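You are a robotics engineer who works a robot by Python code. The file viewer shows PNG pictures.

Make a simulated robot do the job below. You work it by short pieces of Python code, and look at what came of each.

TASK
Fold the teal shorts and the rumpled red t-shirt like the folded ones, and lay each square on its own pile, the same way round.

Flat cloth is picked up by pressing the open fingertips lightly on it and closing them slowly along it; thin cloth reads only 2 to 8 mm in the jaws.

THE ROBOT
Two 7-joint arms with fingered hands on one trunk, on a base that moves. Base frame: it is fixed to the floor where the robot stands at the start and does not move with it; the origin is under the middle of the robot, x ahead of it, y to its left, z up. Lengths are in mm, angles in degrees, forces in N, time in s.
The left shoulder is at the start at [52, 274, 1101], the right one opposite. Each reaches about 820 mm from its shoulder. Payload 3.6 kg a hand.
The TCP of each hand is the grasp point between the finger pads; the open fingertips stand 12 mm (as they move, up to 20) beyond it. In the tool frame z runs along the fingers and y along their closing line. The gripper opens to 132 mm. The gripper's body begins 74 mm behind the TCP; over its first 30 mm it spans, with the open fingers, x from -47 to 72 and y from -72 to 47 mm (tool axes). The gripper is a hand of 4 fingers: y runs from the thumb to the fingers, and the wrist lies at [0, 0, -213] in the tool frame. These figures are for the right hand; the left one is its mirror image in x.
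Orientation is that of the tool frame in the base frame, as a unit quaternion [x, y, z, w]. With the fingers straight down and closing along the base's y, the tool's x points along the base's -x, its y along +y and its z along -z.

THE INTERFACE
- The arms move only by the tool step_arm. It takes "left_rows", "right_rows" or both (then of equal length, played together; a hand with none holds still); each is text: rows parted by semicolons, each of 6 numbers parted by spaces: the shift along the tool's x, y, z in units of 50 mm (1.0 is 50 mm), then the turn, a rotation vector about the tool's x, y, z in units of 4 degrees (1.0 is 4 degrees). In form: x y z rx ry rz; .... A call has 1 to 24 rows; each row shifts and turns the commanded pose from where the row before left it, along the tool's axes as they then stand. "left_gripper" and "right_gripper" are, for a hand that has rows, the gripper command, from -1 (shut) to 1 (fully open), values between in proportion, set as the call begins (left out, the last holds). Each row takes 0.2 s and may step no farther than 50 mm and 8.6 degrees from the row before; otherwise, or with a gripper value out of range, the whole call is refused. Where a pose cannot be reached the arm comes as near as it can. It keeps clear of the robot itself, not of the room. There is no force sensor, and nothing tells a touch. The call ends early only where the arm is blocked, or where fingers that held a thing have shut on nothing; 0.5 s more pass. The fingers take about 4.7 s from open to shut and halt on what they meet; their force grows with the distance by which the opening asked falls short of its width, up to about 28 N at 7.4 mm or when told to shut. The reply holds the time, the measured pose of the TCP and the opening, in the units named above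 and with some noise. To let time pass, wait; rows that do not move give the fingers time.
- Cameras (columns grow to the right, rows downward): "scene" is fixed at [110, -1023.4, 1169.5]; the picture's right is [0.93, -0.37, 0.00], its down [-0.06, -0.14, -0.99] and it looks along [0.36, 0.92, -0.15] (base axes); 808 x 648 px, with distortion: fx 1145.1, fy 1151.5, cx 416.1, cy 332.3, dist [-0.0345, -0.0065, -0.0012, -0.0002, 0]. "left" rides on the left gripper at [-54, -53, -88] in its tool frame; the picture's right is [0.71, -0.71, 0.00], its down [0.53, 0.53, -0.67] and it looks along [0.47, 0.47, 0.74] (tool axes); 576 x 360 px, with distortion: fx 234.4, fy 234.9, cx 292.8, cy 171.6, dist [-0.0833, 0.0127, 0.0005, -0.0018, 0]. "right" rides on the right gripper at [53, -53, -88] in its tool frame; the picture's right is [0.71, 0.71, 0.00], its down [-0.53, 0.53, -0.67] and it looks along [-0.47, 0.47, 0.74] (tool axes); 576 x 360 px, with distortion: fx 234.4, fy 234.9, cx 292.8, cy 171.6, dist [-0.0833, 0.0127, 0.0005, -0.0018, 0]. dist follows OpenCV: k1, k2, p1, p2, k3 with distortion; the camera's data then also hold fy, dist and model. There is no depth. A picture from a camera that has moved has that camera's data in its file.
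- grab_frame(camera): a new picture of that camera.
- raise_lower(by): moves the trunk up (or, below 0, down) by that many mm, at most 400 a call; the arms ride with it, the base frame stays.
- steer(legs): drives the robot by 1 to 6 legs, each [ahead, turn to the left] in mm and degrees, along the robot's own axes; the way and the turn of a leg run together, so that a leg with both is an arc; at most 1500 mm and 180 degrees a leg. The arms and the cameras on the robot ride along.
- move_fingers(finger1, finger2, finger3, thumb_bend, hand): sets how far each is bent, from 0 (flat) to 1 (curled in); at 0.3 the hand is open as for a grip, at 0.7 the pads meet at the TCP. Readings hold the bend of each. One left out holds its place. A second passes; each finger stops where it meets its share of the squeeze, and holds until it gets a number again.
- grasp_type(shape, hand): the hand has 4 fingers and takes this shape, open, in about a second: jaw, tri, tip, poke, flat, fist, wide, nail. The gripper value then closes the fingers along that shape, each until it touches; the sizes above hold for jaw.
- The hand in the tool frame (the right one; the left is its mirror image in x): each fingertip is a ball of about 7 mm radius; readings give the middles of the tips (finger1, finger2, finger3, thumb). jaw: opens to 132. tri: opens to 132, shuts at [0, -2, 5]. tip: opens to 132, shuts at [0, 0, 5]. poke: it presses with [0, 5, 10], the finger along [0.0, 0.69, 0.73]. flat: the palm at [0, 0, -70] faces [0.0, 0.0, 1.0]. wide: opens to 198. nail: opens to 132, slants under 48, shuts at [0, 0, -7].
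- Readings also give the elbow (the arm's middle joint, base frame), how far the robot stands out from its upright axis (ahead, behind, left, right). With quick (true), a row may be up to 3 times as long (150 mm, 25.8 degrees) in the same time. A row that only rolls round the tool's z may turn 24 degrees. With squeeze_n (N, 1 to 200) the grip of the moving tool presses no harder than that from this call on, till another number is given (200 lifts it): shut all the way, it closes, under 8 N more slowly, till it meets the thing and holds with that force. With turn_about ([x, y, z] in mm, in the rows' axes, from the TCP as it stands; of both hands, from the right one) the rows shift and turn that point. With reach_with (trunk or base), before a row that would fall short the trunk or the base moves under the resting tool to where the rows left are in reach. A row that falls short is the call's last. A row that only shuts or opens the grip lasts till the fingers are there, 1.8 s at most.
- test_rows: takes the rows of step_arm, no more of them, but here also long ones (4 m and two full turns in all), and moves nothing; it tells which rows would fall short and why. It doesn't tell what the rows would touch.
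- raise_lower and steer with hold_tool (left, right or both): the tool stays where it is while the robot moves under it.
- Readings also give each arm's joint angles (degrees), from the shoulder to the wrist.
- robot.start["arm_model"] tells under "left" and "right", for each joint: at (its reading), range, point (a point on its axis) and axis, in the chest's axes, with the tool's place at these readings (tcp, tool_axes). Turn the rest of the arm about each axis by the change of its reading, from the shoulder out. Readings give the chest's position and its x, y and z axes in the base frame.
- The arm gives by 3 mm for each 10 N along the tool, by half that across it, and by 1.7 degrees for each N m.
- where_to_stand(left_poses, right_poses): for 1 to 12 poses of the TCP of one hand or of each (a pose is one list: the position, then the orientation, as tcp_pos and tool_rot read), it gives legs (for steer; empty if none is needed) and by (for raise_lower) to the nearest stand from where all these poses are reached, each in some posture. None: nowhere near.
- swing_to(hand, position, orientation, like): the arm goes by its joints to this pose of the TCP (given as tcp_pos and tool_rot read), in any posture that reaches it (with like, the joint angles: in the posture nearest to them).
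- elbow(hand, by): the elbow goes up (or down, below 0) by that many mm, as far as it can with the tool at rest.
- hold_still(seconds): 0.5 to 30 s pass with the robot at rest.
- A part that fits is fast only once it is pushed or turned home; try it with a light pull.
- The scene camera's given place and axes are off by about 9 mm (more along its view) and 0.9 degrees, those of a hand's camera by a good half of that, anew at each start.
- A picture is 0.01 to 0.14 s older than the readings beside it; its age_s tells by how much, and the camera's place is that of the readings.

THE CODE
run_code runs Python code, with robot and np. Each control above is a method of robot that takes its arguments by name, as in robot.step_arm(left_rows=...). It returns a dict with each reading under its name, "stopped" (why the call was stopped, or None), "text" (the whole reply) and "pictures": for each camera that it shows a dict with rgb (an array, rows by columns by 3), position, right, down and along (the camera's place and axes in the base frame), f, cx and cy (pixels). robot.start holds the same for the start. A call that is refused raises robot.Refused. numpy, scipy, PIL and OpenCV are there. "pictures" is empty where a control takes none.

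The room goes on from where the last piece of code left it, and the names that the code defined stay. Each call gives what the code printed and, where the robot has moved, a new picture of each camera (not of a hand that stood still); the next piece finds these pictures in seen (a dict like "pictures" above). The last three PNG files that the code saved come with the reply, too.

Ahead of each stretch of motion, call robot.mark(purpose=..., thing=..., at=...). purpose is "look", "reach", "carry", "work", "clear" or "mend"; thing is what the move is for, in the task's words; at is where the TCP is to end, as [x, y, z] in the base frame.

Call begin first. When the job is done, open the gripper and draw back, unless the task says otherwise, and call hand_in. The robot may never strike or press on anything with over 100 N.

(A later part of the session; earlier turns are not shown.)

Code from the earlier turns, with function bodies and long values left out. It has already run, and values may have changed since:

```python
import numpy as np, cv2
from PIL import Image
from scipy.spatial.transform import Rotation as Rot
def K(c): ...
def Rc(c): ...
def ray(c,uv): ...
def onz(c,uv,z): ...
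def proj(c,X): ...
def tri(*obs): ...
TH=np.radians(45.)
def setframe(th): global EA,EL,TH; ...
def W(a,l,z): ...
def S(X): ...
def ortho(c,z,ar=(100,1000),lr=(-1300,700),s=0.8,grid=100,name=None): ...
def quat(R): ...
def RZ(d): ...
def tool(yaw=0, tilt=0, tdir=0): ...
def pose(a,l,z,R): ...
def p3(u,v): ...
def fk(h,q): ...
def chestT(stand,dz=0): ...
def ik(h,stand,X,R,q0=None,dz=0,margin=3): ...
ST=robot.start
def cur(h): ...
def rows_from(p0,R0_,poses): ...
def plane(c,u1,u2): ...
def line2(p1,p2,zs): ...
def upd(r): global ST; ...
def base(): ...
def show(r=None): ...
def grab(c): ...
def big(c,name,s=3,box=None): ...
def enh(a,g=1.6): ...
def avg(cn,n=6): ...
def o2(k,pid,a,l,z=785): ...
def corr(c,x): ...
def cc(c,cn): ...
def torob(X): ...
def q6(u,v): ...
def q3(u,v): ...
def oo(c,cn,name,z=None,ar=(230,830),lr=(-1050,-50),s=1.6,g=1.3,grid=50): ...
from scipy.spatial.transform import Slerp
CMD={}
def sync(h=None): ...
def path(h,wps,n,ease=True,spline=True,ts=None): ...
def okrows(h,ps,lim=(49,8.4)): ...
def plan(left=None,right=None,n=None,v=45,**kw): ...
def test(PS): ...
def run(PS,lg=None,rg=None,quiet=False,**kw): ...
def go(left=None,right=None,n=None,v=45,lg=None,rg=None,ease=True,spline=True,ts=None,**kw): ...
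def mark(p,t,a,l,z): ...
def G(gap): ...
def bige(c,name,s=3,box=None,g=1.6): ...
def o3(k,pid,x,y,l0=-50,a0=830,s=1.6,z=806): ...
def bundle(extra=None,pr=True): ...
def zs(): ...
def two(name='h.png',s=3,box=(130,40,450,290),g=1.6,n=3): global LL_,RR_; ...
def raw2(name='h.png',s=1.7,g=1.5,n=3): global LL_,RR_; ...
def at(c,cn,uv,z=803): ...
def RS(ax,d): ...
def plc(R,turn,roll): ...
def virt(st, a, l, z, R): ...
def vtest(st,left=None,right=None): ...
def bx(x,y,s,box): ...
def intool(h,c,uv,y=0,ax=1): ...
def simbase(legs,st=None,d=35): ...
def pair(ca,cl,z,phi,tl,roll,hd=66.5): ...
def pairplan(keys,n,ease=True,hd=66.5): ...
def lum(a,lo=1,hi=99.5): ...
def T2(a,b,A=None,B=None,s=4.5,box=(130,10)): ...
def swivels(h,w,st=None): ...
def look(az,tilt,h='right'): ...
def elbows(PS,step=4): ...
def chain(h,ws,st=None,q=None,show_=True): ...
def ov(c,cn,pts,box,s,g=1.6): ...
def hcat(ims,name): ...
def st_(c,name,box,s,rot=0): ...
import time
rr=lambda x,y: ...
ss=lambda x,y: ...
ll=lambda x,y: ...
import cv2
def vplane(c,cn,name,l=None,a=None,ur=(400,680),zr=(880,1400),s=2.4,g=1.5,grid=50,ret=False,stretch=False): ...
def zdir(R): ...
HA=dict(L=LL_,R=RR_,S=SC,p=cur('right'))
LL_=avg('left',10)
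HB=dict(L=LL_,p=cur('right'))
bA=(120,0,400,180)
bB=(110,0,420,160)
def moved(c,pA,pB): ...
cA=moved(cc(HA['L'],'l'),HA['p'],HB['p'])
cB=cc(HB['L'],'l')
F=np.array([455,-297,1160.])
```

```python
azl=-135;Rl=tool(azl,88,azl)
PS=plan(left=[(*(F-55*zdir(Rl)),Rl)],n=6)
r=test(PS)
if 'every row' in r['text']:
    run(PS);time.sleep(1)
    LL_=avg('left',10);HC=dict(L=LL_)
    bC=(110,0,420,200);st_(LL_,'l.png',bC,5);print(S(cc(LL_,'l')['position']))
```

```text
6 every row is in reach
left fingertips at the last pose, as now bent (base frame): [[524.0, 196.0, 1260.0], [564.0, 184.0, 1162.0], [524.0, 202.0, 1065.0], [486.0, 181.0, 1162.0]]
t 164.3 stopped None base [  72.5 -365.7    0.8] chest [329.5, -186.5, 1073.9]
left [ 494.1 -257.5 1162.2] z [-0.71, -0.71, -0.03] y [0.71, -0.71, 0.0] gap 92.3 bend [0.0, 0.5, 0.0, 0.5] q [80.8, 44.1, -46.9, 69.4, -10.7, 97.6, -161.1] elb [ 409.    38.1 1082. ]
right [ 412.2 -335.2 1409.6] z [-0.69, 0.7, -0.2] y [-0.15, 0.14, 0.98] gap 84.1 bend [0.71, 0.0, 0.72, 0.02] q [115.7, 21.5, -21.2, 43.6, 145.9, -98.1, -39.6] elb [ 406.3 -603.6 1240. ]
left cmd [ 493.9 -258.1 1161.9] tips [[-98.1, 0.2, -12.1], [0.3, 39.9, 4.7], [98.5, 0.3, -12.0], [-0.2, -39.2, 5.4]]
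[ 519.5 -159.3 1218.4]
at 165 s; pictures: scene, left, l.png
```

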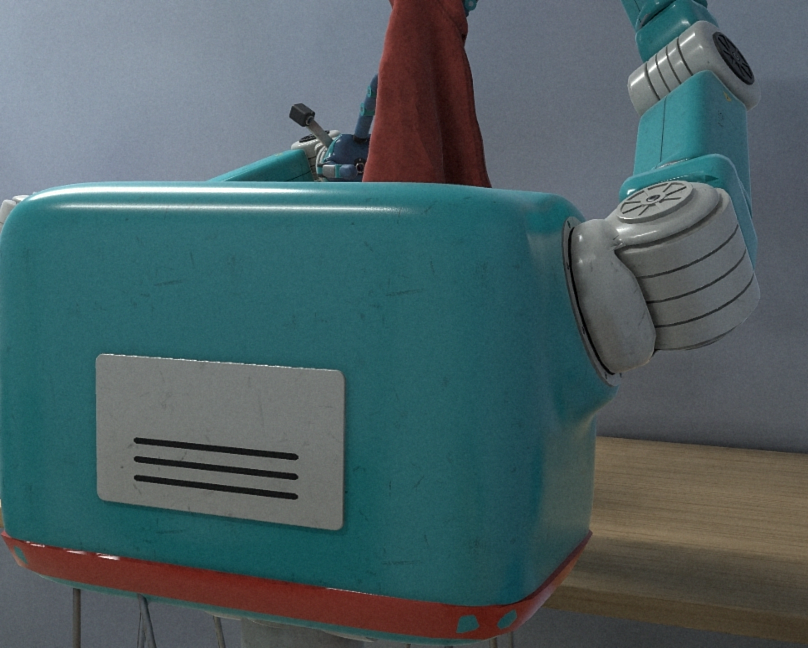

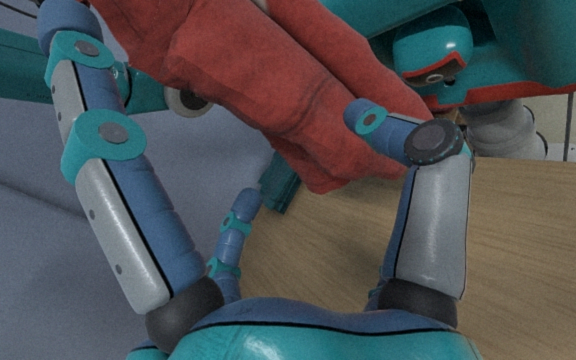

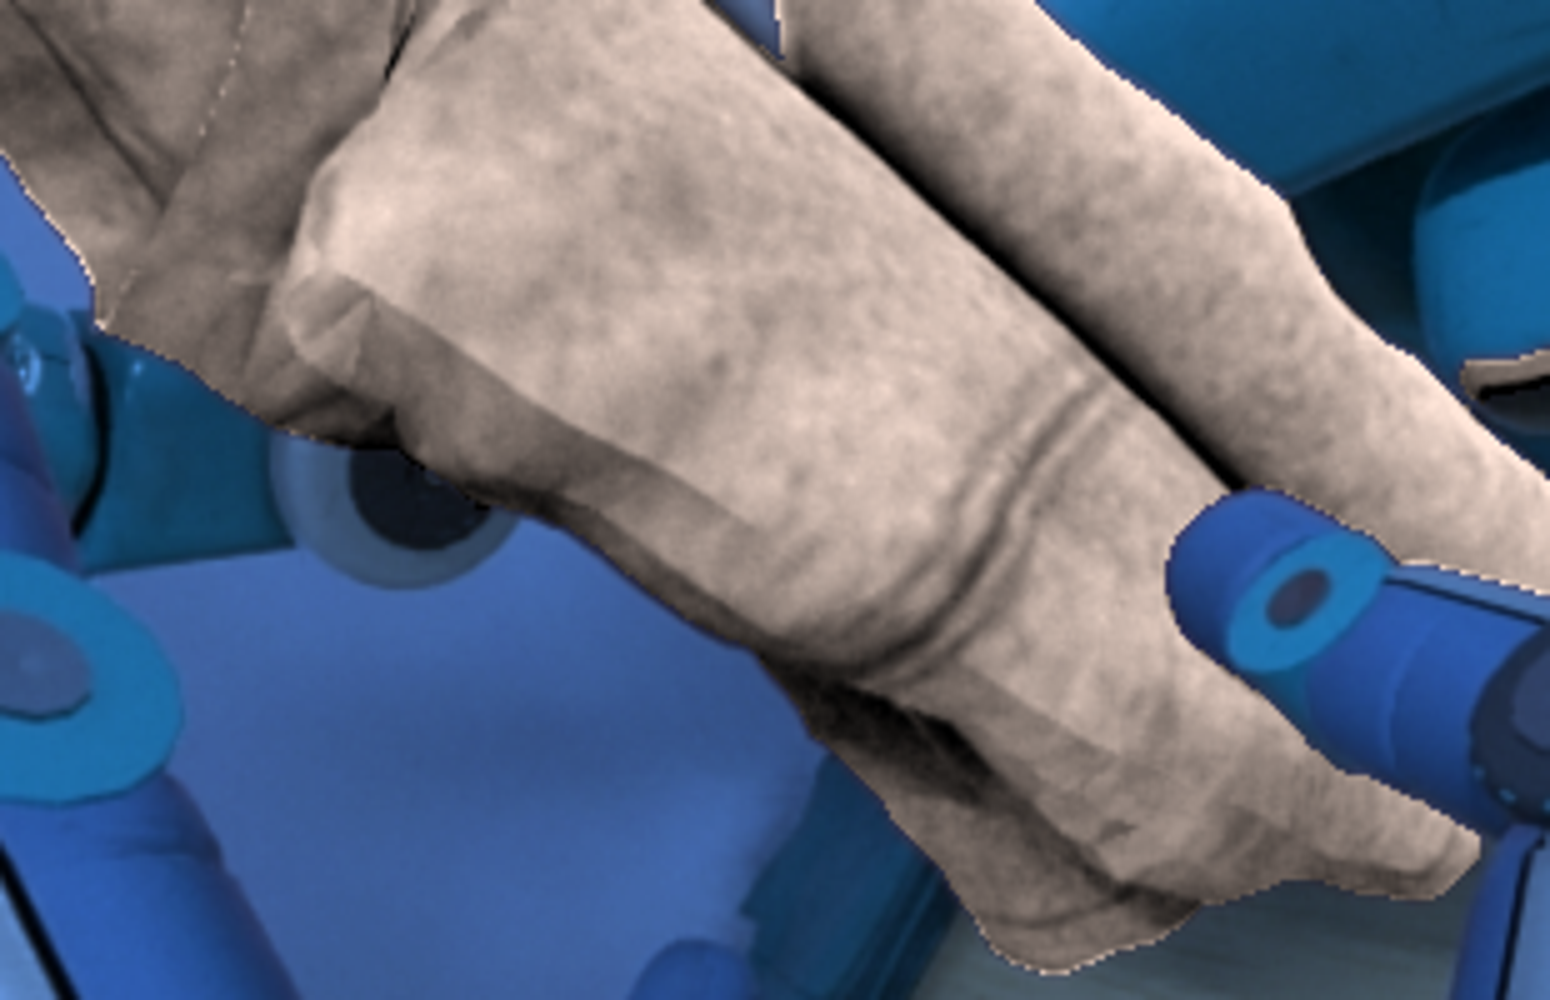

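```python
cC=cc(HC['L'],'l')
for nm,b_,c_ in (('collar',(288,342),(103,325)),('smudge',(700,195),(685,185)),('facet',(450,305),(335,272)),('seam bend',(950,430),(1005,510)),('seam ridge',(900,520),(925,635)),('facet end',(780,478),(765,530)),('seam top',(1010,335),(1070,415))):
    X,e=tri((cB,bx(*b_,5,bB)),(cC,bx(*c_,5,bC)));print(nm,S(X),e)
# plane sweep
from scipy.ndimage import gaussian_filter as gf
gB=HB['L']['rgb'][...,0].astype(np.float32);gC=HC['L']['rgb'][...,0].astype(np.float32)
hp=lambda g_:gf(g_,0.7)-gf(g_,5)
gB,gC=hp(gB),hp(gC)
for z_ in (1200,1180,1160,1140):
    row=[]
    for a_ in (425,435,445,455,465,475):
        best=[]
        for l_ in np.arange(-335,-260,1.5):
            A,Z=np.meshgrid(np.arange(a_-9,a_+10,1.),np.arange(z_-12,z_+13,1.));X=W(0,l_,0)+A.reshape(-1,1)*EA+Z.reshape(-1,1)*np.array([0,0,1.])
            v=[cv2.remap(g_,*[proj(c_,X)[:,i].astype(np.float32)[None] for i in (0,1)],cv2.INTER_LINEAR)[0] for g_,c_ in ((gB,cB),(gC,cC))]
            best.append((np.corrcoef(*v)[0,1],l_))
        b=max(best);row.append(f'{a_}:{b[1]:.0f}({b[0]:.2f})')
    print(z_,row)
```

```text
collar [ 492.9 -305.8 1249.4] [0.4, 0.4]
smudge [ 442.1 -294.7 1212.3] [0.6, 0.6]
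facet [ 476.5 -295.8 1234.6] [0.7, 0.7]
seam bend [ 446.9 -288.9 1157.8] [0.1, 0.1]
seam ridge [ 464.4 -295.3 1154.4] [1.3, 1.3]
facet end [ 472.  -283.6 1184. ] [0.8, 0.8]
seam top [ 425.2 -295.2 1153.6] [0.2, 0.2]
1200 ['425:-304(0.74)', '435:-296(0.88)', '445:-294(0.92)', '455:-292(0.88)', '465:-290(0.87)', '475:-310(0.34)']
1180 ['425:-300(0.87)', '435:-294(0.82)', '445:-293(0.84)', '455:-288(0.83)', '465:-288(0.90)', '475:-288(0.58)']
1160 ['425:-298(0.84)', '435:-292(0.90)', '445:-288(0.87)', '455:-286(0.91)', '465:-287(0.75)', '475:-293(0.50)']
1140 ['425:-299(0.61)', '435:-294(0.54)', '445:-293(0.64)', '455:-288(0.83)', '465:-287(0.68)', '475:-284(0.21)']
at 165 s; pictures: none, as the robot has not moved
```

```python
def sweep(z_,As,Ls=np.arange(-335,-240,1.5),w=7,hz=14):
    row=[]
    for a_ in As:
        best=[]
        for l_ in Ls:
            A,Z=np.meshgrid(np.arange(a_-w,a_+w+1,1.),np.arange(z_-hz,z_+hz+1,1.));X=W(0,l_,0)+A.reshape(-1,1)*EA+Z.reshape(-1,1)*np.array([0,0,1.])
            v=[cv2.remap(g_,*[proj(c_,X)[:,i].astype(np.float32)[None] for i in (0,1)],cv2.INTER_LINEAR)[0] for g_,c_ in ((gB,cB),(gC,cC))]
            best.append((np.corrcoef(*v)[0,1],l_))
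        b=max(best);row.append(f'{a_}:{b[1]:.0f}({b[0]:.2f})')
    print(z_,row)
for z_ in (1190,1170,1150): sweep(z_,(380,390,400,410,420))
# tangent lines of the neighbouring fold at z=1160
for nm,c_,b,P_ in (('A',cA,bA,[(640,290),(740,385),(840,480)]),('B',cB,bB,[(900,130),(1060,285),(1180,400)]),('C',cC,bC,[(900,170),(1100,370),(1230,480)])):
    for p_ in P_:
        o,d=ray(c_,bx(*p_,5,b));o_=S(o);d_=RZ(-np.degrees(TH))@d
        print(nm,[(o_+d_*(l_-o_[1])/d_[1]).round().tolist() for l_ in (-270,-285,-300)])
```

```text
numpy/lib/_function_base_impl.py:3065: RuntimeWarning: invalid value encountered in divide
  c /= stddev[:, None]
numpy/lib/_function_base_impl.py:3066: RuntimeWarning: invalid value encountered in divide
  c /= stddev[None, :]
1190 ['380:-296(0.52)', '390:-293(0.43)', '400:-310(0.92)', '410:-308(0.90)', '420:-300(0.70)']
1170 ['380:-296(0.76)', '390:-293(0.49)', '400:-306(0.91)', '410:-305(0.89)', '420:-299(0.76)']
1150 ['380:-294(0.88)', '390:-287(0.83)', '400:-304(0.92)', '410:-300(0.85)', '420:-296(0.79)']
A [[355.0, -270.0, 1192.0], [388.0, -285.0, 1183.0], [421.0, -300.0, 1174.0]]
A [[361.0, -270.0, 1167.0], [395.0, -285.0, 1154.0], [429.0, -300.0, 1140.0]]
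A [[369.0, -270.0, 1137.0], [404.0, -285.0, 1118.0], [439.0, -300.0, 1099.0]]
B [[424.0, -270.0, 1201.0], [418.0, -285.0, 1195.0], [411.0, -300.0, 1189.0]]
B [[423.0, -270.0, 1166.0], [416.0, -285.0, 1156.0], [410.0, -300.0, 1147.0]]
B [[421.0, -270.0, 1132.0], [415.0, -285.0, 1120.0], [408.0, -300.0, 1107.0]]
C [[437.0, -270.0, 1197.0], [426.0, -285.0, 1194.0], [415.0, -300.0, 1191.0]]
C [[436.0, -270.0, 1165.0], [424.0, -285.0, 1158.0], [413.0, -300.0, 1151.0]]
C [[432.0, -270.0, 1142.0], [420.0, -285.0, 1131.0], [408.0, -300.0, 1121.0]]
at 165 s; pictures: none, as the robot has not moved
```

```python
g=np.array([444,-302,1159.])
mark('reach','red t-shirt',*g)
upd(robot.move_fingers(finger2=0.46,thumb_bend=0.48,hand='left'))
go(left=[(*g,Rl)],n=6)
time.sleep(.8)
LL_=avg('left',4);bige(LL_,'l.png',2.6,None,1.6)
```

```text
t 167.6 stopped None base [  72.5 -365.7    0.8] chest [329.4, -186.5, 1074.4]
left [ 443.6 -301.4 1159.1] z [-0.71, -0.71, -0.03] y [0.71, -0.71, 0.0] gap 93.7 bend [0.0, 0.46, 0.0, 0.48] q [76.1, 43.2, -42.5, 85.5, -14.7, 84.3, -156.6] elb [ 405.8   41.7 1058.8]
right [ 412.5 -335.3 1409.4] z [-0.69, 0.7, -0.2] y [-0.15, 0.14, 0.98] gap 84.1 bend [0.71, 0.0, 0.72, 0.02] q [115.5, 21.5, -21.2, 43.8, 145.9, -98.0, -39.6] elb [ 406.9 -604.2 1239. ]
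left cmd [ 444. -302. 1159.] tips [[-98.1, 0.2, -12.1], [0.8, 45.9, 5.0], [98.5, 0.3, -12.0], [0.0, -43.5, 4.8]]
at 168 s; pictures: scene, left, l.png
```

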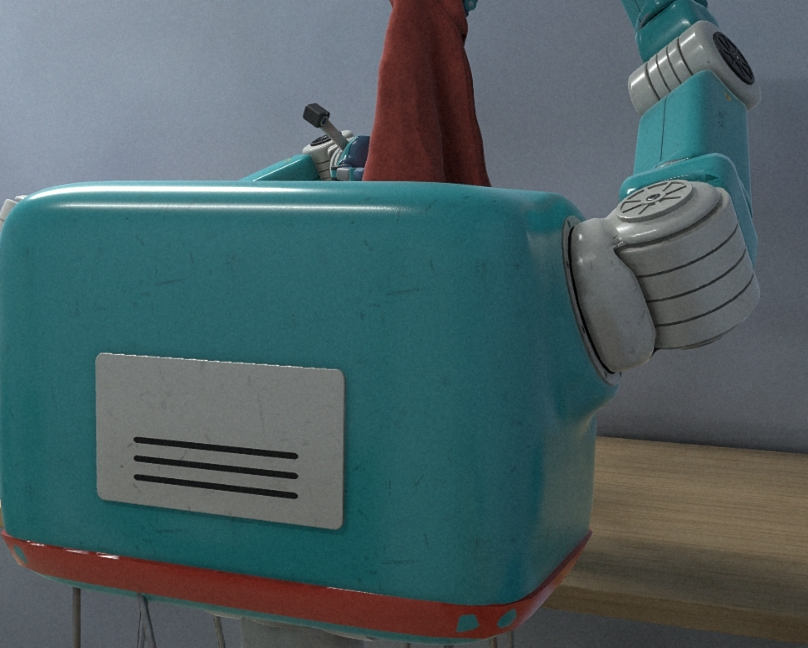

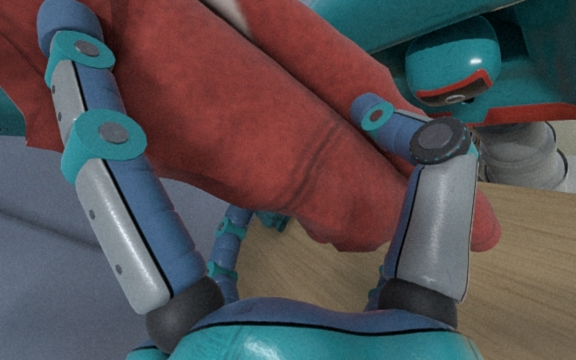

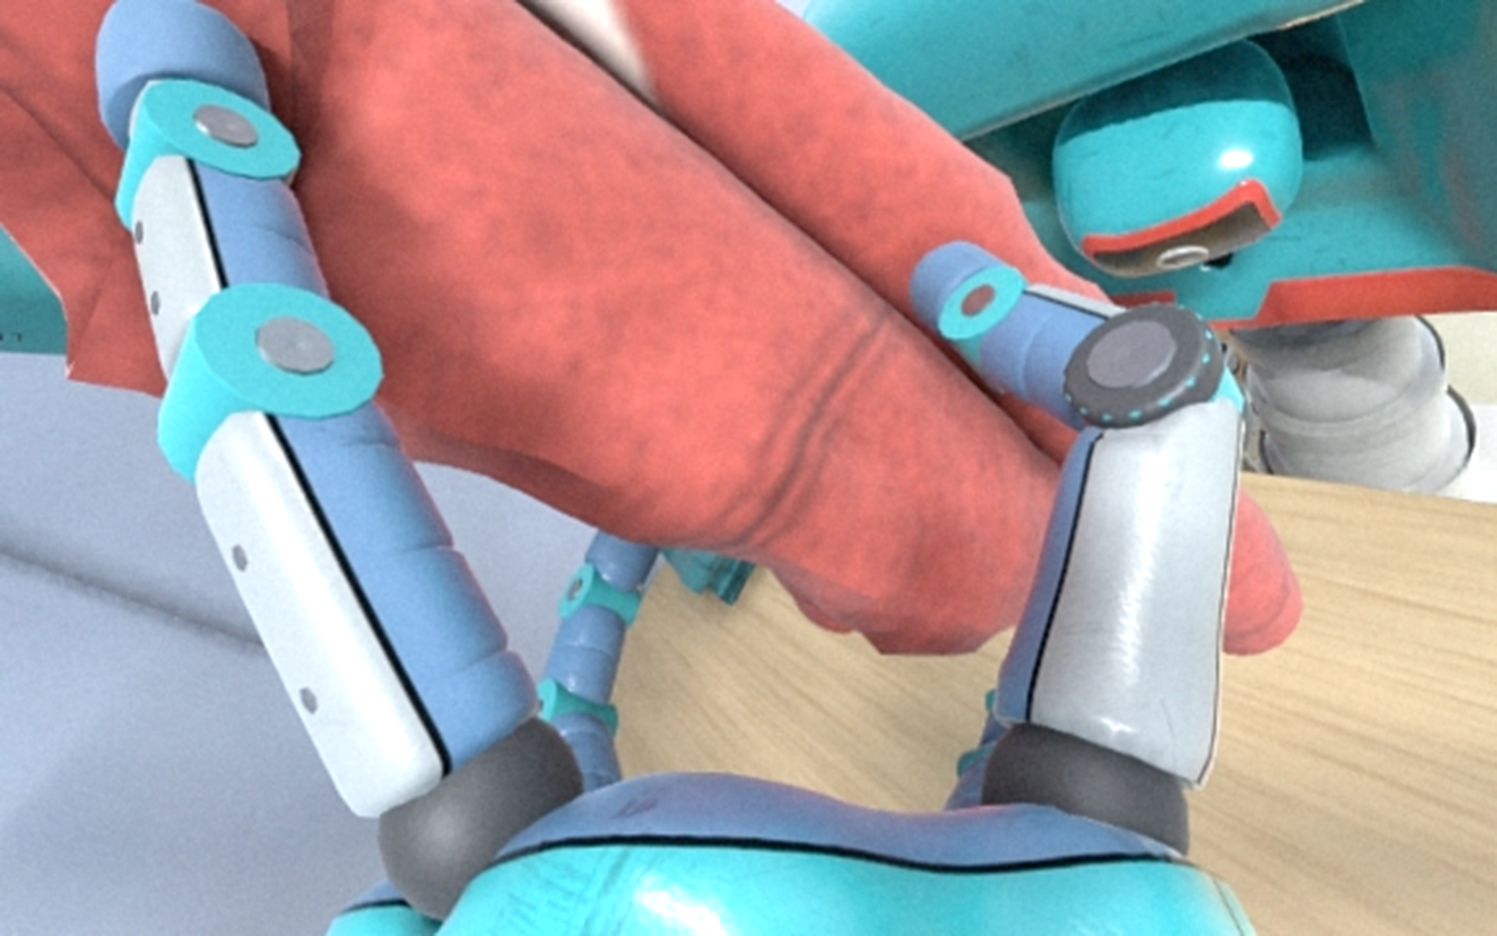

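```python
r=upd(robot.move_fingers(finger2=0.63,thumb_bend=0.63,hand='left'));print(r['left_bend'],r['left_fingertips'])
r=upd(robot.move_fingers(finger2=0.79,thumb_bend=0.79,hand='left'));print(r['left_bend'],r['left_fingertips'])
time.sleep(.5)
LL_=avg('left',4);bige(LL_,'l.png',2.6,None,1.6)
```

```text
[0.0, 0.62, 0.0, 0.63] [[-98.1, 0.2, -12.1], [-0.3, 18.8, 5.7], [98.5, 0.3, -12.0], [0.0, -18.0, 5.6]]
[0.0, 0.68, 0.0, 0.71] [[-98.1, 0.2, -12.1], [0.1, 10.7, 3.0], [98.5, 0.3, -12.0], [0.7, -1.3, 1.8]]
at 171 s; pictures: scene, left, l.png
```

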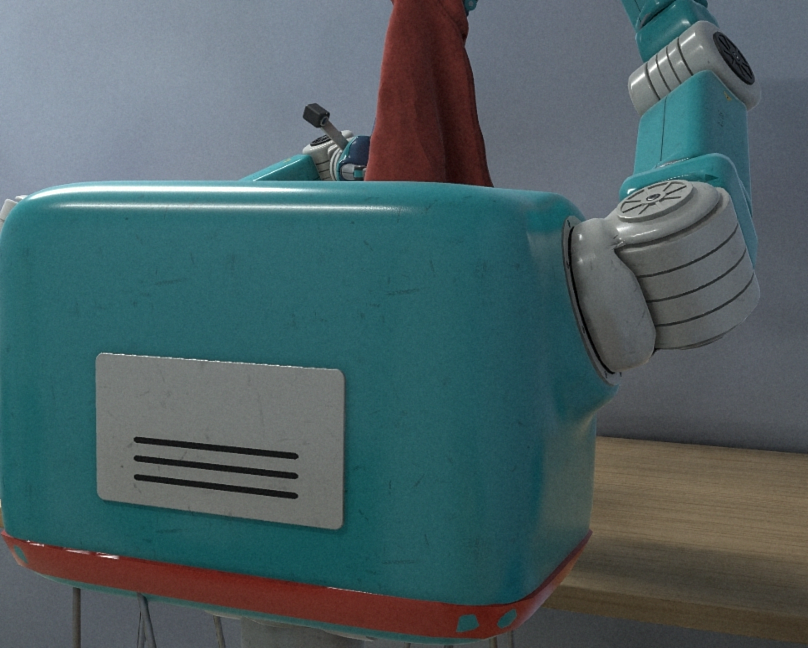

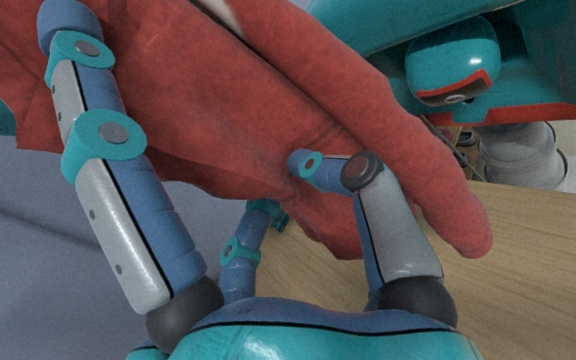

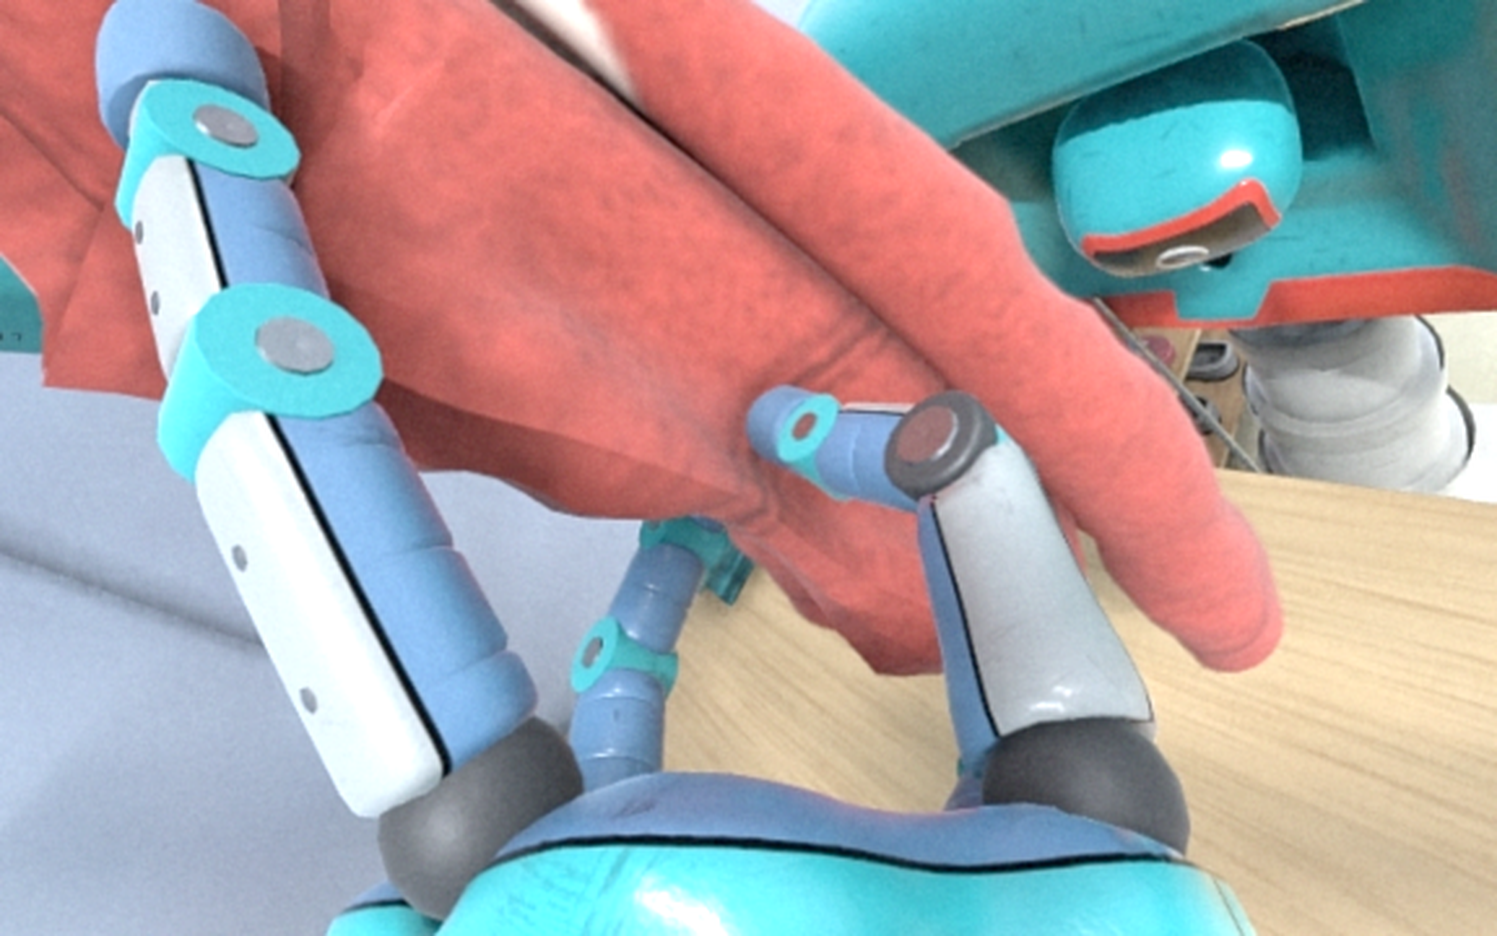

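```python
def ease_(n,k=0.55):
    u=np.arange(1,n+1)/n;return np.clip((1-k)*u+k*(3*u**2-2*u**3),0,1)
def slerp(R1,R2,u): return Slerp([0,1],Rot.from_matrix(np.array([R1,R2])))(u).as_matrix()
pl,pr=S(CMD['left'][0]),S(CMD['right'][0]);m0=(pl+pr)/2;d0=(pr-pl);D0=np.linalg.norm(d0);d0/=D0;print(D0)
m1=np.array([660,-366,1255.]);d1=np.array([0,-1.,0]);D1=250
RL1,RR1=tool(-90,45,-35),tool(0,45,35)
PS={'left':[],'right':[]}
for u in ease_(17):
    w=min(1,u*1.15);om=np.arccos(d0@d1);d=(np.sin((1-w)*om)*d0+np.sin(w*om)*d1)/np.sin(om)
    m=m0+(m1-m0)*u+np.array([0,0,25*np.sin(np.pi*u)]);D=D0+(D1-D0)*u-8*np.sin(np.pi*u)
    PS['left'].append((W(*(m-d*D/2)),slerp(CMD['left'][1],RL1,u)));PS['right'].append((W(*(m+d*D/2)),slerp(CMD['right'][1],RR1,u)))
print([okrows(h,PS[h]) for h in PS]);test(PS);elbows(PS,6)
```

```text
255.17445013166972
[True, True]
17 every row is in reach
left fingertips at the last pose, as now bent (base frame): [[672.0, 249.0, 1304.0], [632.0, 328.0, 1259.0], [561.0, 389.0, 1224.0], [625.0, 319.0, 1253.0]]
right fingertips at the last pose, as now bent (base frame): [[805.0, 149.0, 1250.0], [732.0, 192.0, 1305.0], [813.0, 155.0, 1257.0], [882.0, 92.0, 1224.0]]
left 0 [  88.   54.  -43.   78.  -31.   85. -149.] [ 390.   73. 1137.]
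left 0 [ 109.   56.  -54.   71.  -60.   82. -139.] [ 368.   55. 1231.]
left 0 [ 116.   53.  -64.   73.  -81.   76. -128.] [ 368.   27. 1256.]
right 0 [ 121.   34.  -30.   37.  132. -107.  -45.] [ 390. -656. 1277.]
right 0 [111.  48. -41.  63. 107. -94. -45.] [ 393. -738. 1241.]
right 0 [108.  51. -48.  75.  89. -85. -37.] [ 395. -753. 1225.]
at 171 s; pictures: scene
```

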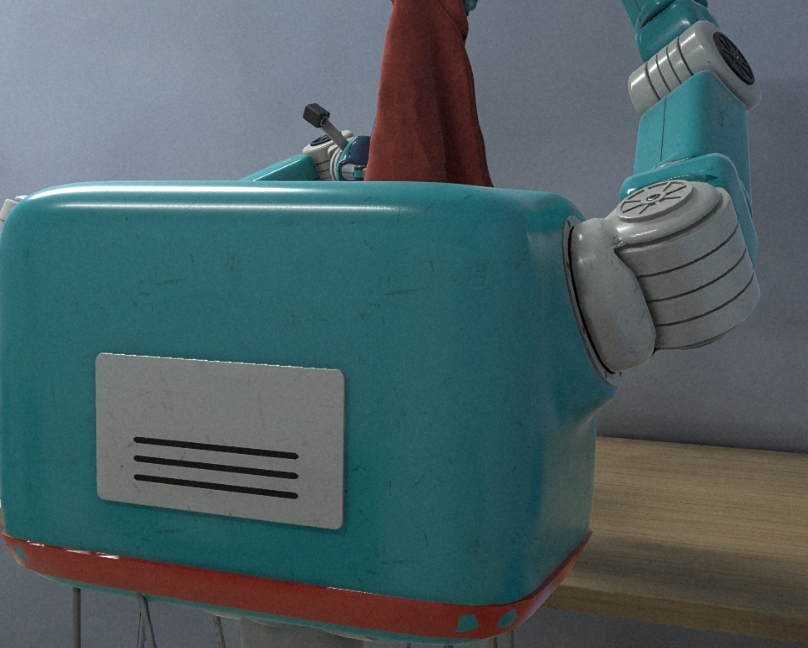

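```python
mark('carry','red t-shirt',660,-491,1255)
run(PS);time.sleep(2.4)
SC=avg('scene',4);raw2()
bige(SC,'s.png',3,(280,0,680,240),1.5)
```

```text
t 174.6 stopped None base [  72.5 -365.7    0.8] chest [329.3, -186.5, 1073.9]
left [ 659.9 -240.2 1255.2] z [0.58, -0.41, -0.71] y [0.8, 0.14, 0.58] gap 84.1 bend [0.0, 0.68, 0.0, 0.7] q [118.1, 54.1, -67.9, 72.7, -77.5, 73.9, -129.4] elb [ 360.5   27.3 1264.2]
right [ 660.4 -490.8 1254.6] z [0.58, 0.41, -0.71] y [-0.14, 0.9, 0.4] gap 84.1 bend [0.72, 0.0, 0.71, 0.02] q [108.8, 50.6, -49.6, 74.2, 89.5, -83.9, -36.7] elb [ 391.5 -755.3 1229. ]
left cmd [ 660. -241. 1255.] tips [[-98.1, 0.2, -12.1], [0.6, 11.4, 4.2], [98.5, 0.3, -12.0], [0.7, -1.3, 1.8]]
right cmd [ 660. -491. 1255.] tips [[6.3, -0.1, 2.1], [-0.2, 100.2, -12.8], [-6.4, 0.1, 2.1], [0.3, -98.1, -11.6]]
at 177 s; pictures: scene, right, left, h.png, s.png
```

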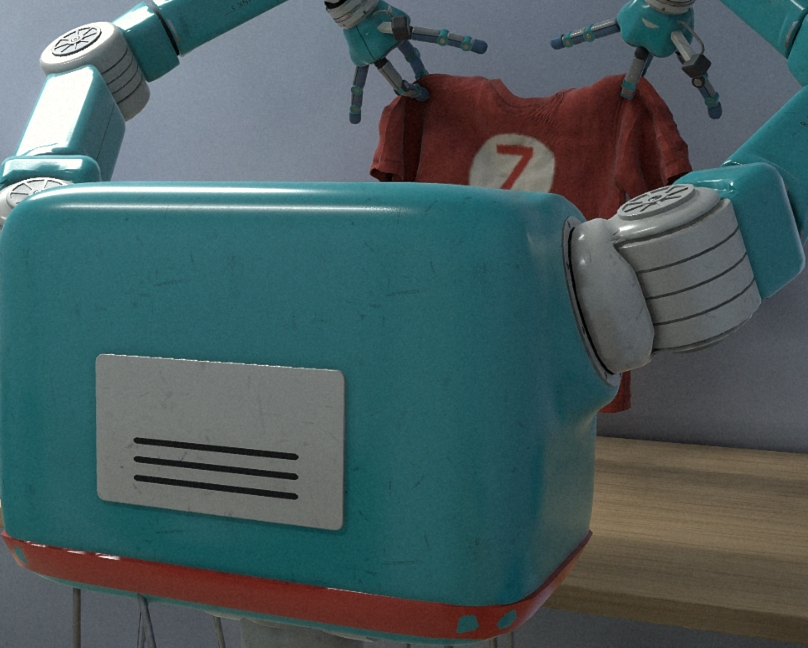

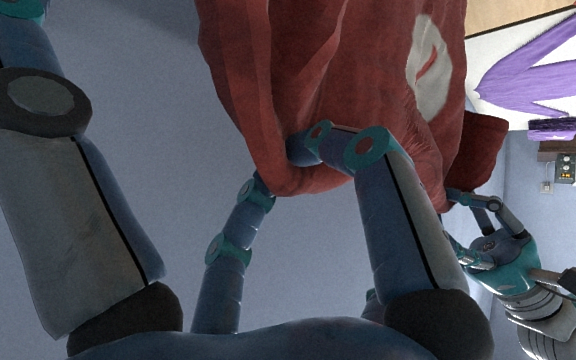

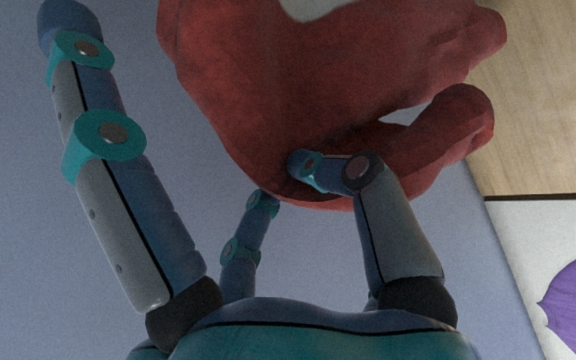

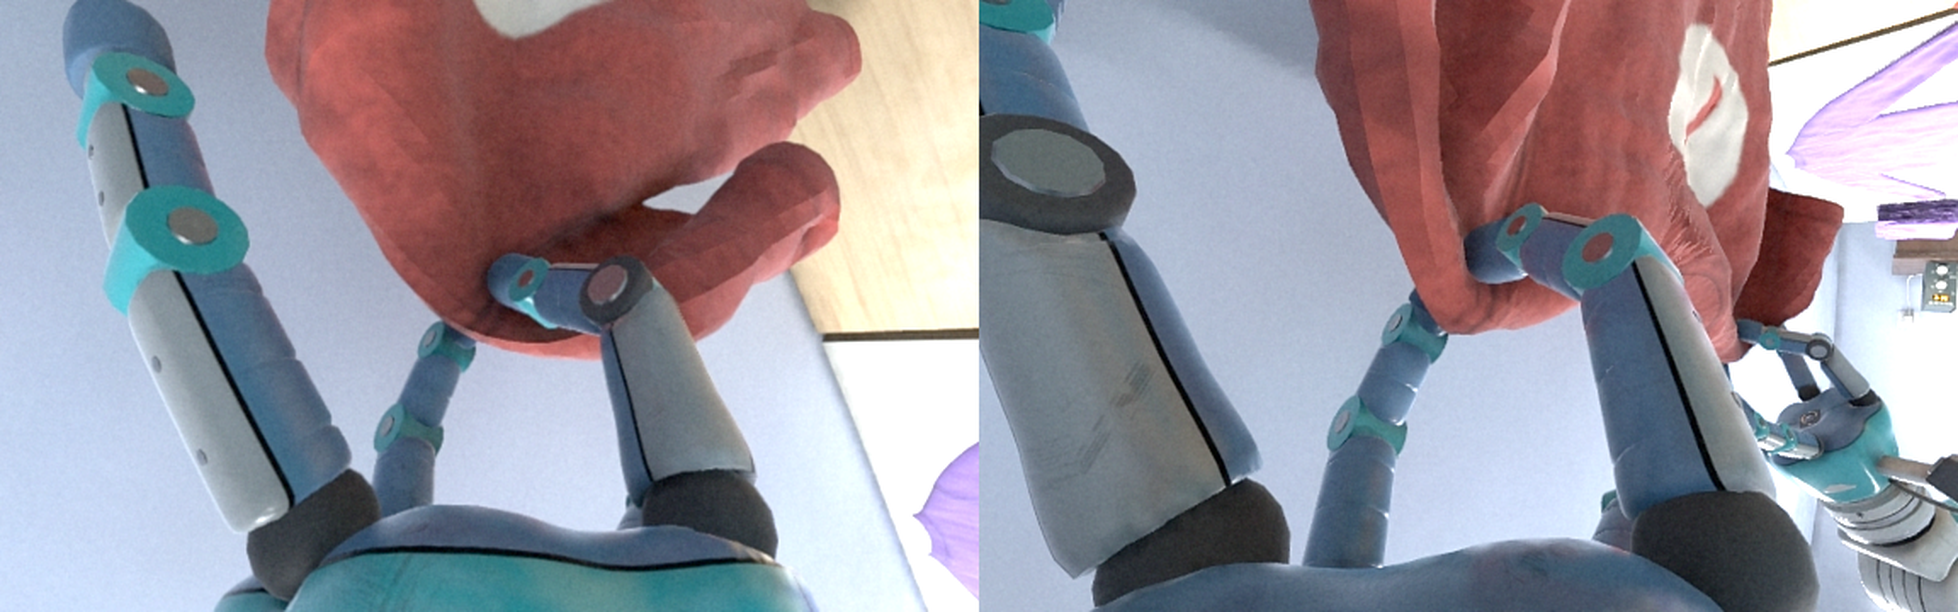

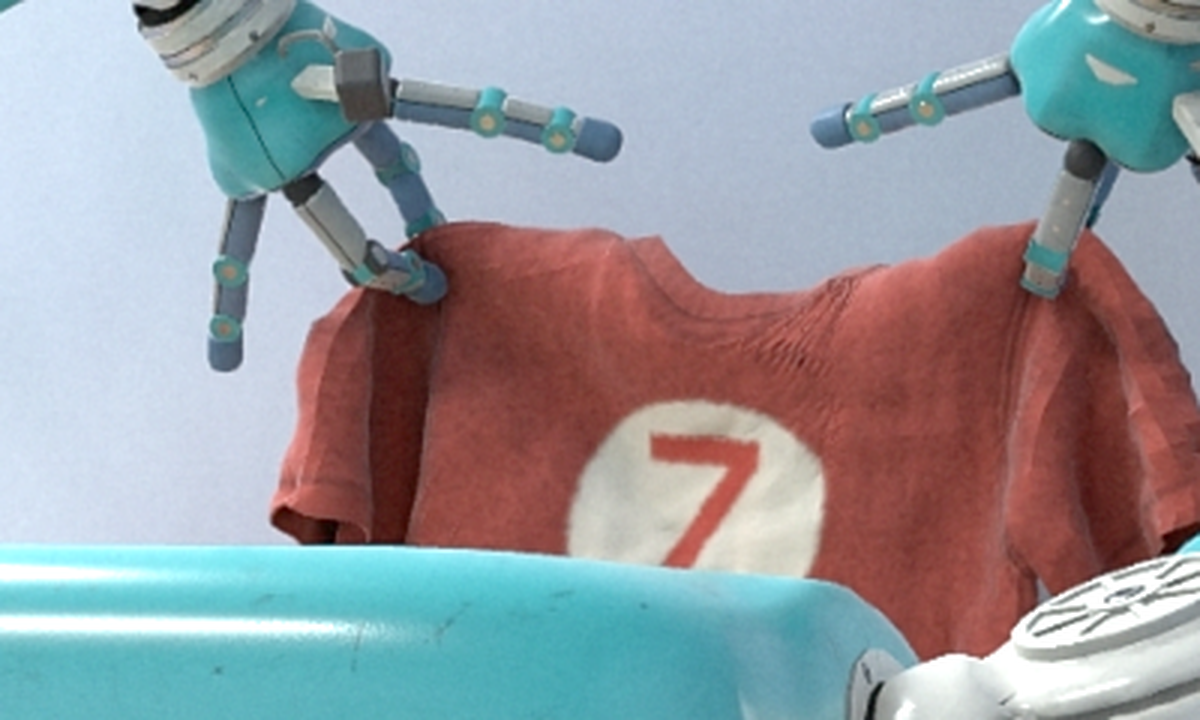

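```python
SC=avg('scene',6)
vplane(SC,'s','s.png',a=662,ur=(-620,-120),zr=(790,1330),s=2.2,g=1.6)
im=Image.open('s.png');im.transpose(Image.FLIP_LEFT_RIGHT).save('s.png')
cS=cc(SC,'s')
def ona(c,uv,a):
    o,d=ray(c,uv);o_=S(o);d_=RZ(-np.degrees(TH))@d;return (o_+d_*(a-o_[0])/d_[0]).round()
for nm,uv in dict(hemR=(630,408),hem2=(603,412),topL=(280+470/3,222/3),topR=(280+1040/3,222/3),pinL=(280+430/3,285/3),pinR=(280+1042/3,280/3),discL=(280+568/3,510/3),discR=(280+826/3,500/3),discT=(280+695/3,400/3),colL=(280+660/3,237/3),colR=(280+885/3,265/3),colM=(280+760/3,293/3),pitR=(280+1035/3,575/3)).items(): print(nm,ona(cS,uv,662))
```

```text
hemR [ 662. -504.  872.]
hem2 [ 662. -471.  865.]
topL [ 662. -255. 1269.]
topR [ 662. -490. 1263.]
pinL [ 662. -238. 1245.]
pinR [ 662. -492. 1241.]
discL [ 662. -298. 1153.]
discR [ 662. -407. 1157.]
discT [ 662. -352. 1197.]
colL [ 662. -337. 1261.]
colR [ 662. -430. 1248.]
colM [ 662. -379. 1238.]
pitR [ 662. -491. 1129.]
at 177 s; pictures: s.png
```

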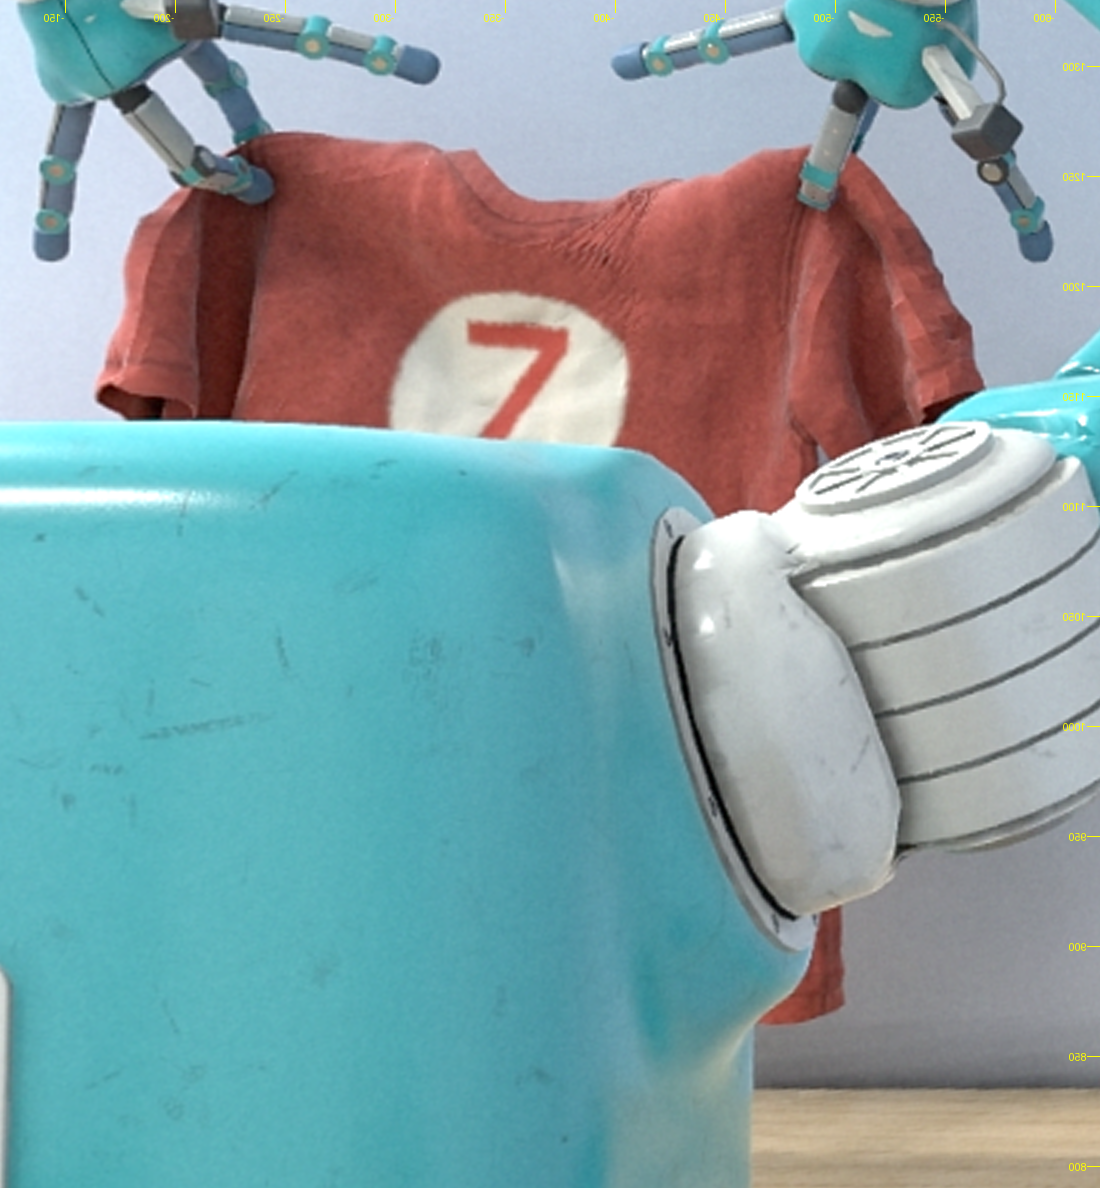

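```python
def both(keys,cl=-366):
    L=[(a,cl+hw,z,tool(-90,tl,-td)) for a,z,hw,tl,td in keys];Rr_=[(a,cl-hw,z,tool(0,tl,td)) for a,z,hw,tl,td in keys];return L,Rr_
keys=[(715,1240,128,48,28),(742,1210,130,50,25),(700,1160,130,45,25),(600,1065,130,35,25),(480,955,130,20,30),(380,868,130,6,70),(318,828,130,5,170)]
L,Rr_=both(keys)
PS=plan(left=L,right=Rr_,n=24,ts=[.14,.26,.38,.54,.72,.88,1])
print(len(PS['left']));print(np.array([S(p) for p,_ in PS['right']]).round()[:,[0,2]].tolist());test(PS);elbows(PS,6)
print(max(S(p+R@np.array(t))[0] for h in PS for p,R in PS[h] for t in ST[h+'_fingertips']))
```

```text
27
[[669.0, 1254.0], [679.0, 1252.0], [691.0, 1250.0], [702.0, 1246.0], [713.0, 1241.0], [724.0, 1235.0], [735.0, 1225.0], [742.0, 1213.0], [737.0, 1199.0], [720.0, 1180.0], [699.0, 1159.0], [674.0, 1133.0], [643.0, 1105.0], [611.0, 1075.0], [580.0, 1046.0], [549.0, 1017.0], [518.0, 989.0], [488.0, 962.0], [460.0, 937.0], [434.0, 913.0], [409.0, 891.0], [387.0, 874.0], [369.0, 860.0], [352.0, 849.0], [338.0, 840.0], [327.0, 833.0], [318.0, 828.0]]
27 every row is in reach
left fingertips at the last pose, as now bent (base frame): [[461.0, 7.0, 842.0], [396.0, 81.0, 823.0], [318.0, 140.0, 838.0], [387.0, 71.0, 826.0]]
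right fingertips at the last pose, as now bent (base frame): [[576.0, -108.0, 826.0], [508.0, -35.0, 842.0], [584.0, -99.0, 825.0], [653.0, -170.0, 838.0]]
left 0 [ 116.   48.  -71.   64.  -84.   67. -134.] [ 381.    3. 1251.]
left 0 [ 111.   56.  -76.   88.  -90.   65. -119.] [ 373.   48. 1228.]
left 0 [104.  61. -82. 127. -91.  69. -91.] [ 365.   83. 1200.]
left 0 [ 96.  51. -90. 138. -93.  69. -75.] [ 401.   50. 1147.]
left 0 [ 94.  47. -92. 140. -93.  70. -69.] [ 412.   32. 1131.]
right 0 [108.  47. -54.  66.  82. -77. -43.] [ 406. -734. 1217.]
right 0 [ 98.  54. -56.  90.  80. -78. -29.] [ 400. -780. 1179.]
right 0 [ 87.  59. -62. 128.  84. -84.  -1.] [ 387. -820. 1133.]
right 0 [ 78.  51. -72. 140.  84. -85.  16.] [ 406. -794. 1070.]
right 0 [  60.   40.  -60.  141.   80. -104.   18.] [ 390. -774.  965.]
752.7346456879263
at 177 s; pictures: scene
```

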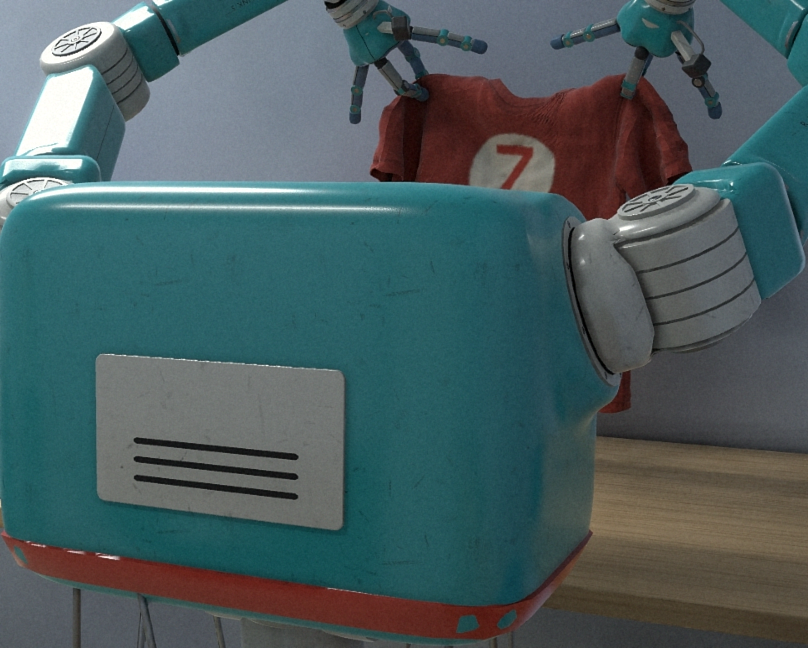

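```python
keys=[(715,1240,128,48,28),(742,1210,130,50,25),(700,1160,130,45,25),(600,1065,130,33,28),(480,955,130,14,40),(385,872,130,5,130),(322,828,130,10,175)]
L,Rr_=both(keys)
PS=plan(left=L,right=Rr_,n=24,v=49,ts=[.13,.24,.35,.52,.71,.87,1])
r=test(PS);elbows(PS,8)
if 'every row' in r['text']:
    mark('carry','red t-shirt',322,-496,828)
    run(PS);raw2()
```

```text
24 every row is in reach
left fingertips at the last pose, as now bent (base frame): [[464.0, 11.0, 842.0], [398.0, 83.0, 822.0], [321.0, 144.0, 838.0], [390.0, 74.0, 827.0]]
right fingertips at the last pose, as now bent (base frame): [[579.0, -106.0, 827.0], [511.0, -31.0, 842.0], [587.0, -97.0, 825.0], [656.0, -166.0, 838.0]]
left 0 [ 113.   49.  -74.   71.  -88.   64. -130.] [ 386.   15. 1235.]
left 0 [105.  60. -84. 122. -83.  70. -96.] [ 369.   75. 1203.]
left 0 [ 95.  47. -94. 136. -86.  67. -77.] [ 410.   35. 1136.]
left 0 [ 95.  47. -94. 136. -86.  67. -77.] [ 410.   35. 1136.]
right 0 [103.  48. -55.  73.  79. -74. -40.] [ 410. -747. 1194.]
right 0 [ 89.  59. -65. 123.  92. -83.  -4.] [ 390. -813. 1140.]
right 0 [ 78.  48. -77. 137.  90. -83.  15.] [ 411. -783. 1061.]
right 0 [ 78.  48. -77. 137.  90. -83.  15.] [ 411. -783. 1061.]
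t 182.4 stopped None base [  72.5 -365.7    0.8] chest [329.1, -187.2, 1077.3]
left [ 321.6 -235.5  828.2] z [-0.18, -0.02, -0.98] y [0.98, -0.0, -0.18] gap 84.3 bend [0.0, 0.69, 0.0, 0.7] q [92.7, 48.4, -92.3, 136.2, -87.1, 68.6, -77.1] elb [ 405.5   38.6 1131. ]
right [ 321.3 -495.9  827.8] z [-0.17, 0.01, -0.98] y [-0.0, 1.0, 0.02] gap 84.1 bend [0.72, 0.0, 0.72, 0.02] q [76.3, 46.7, -75.6, 136.7, 88.8, -84.6, 15.0] elb [ 407.3 -784.3 1053.9]
left cmd [ 322. -236.  828.] tips [[-98.1, 0.2, -12.1], [0.3, 10.4, 3.3], [98.5, 0.3, -12.0], [-0.6, -2.5, 1.9]]
right cmd [ 322. -496.  828.] tips [[6.3, -0.1, 2.1], [-0.2, 100.2, -12.8], [-6.4, 0.1, 2.1], [0.3, -98.1, -11.6]]
at 183 s; pictures: scene, right, left, h.png
```

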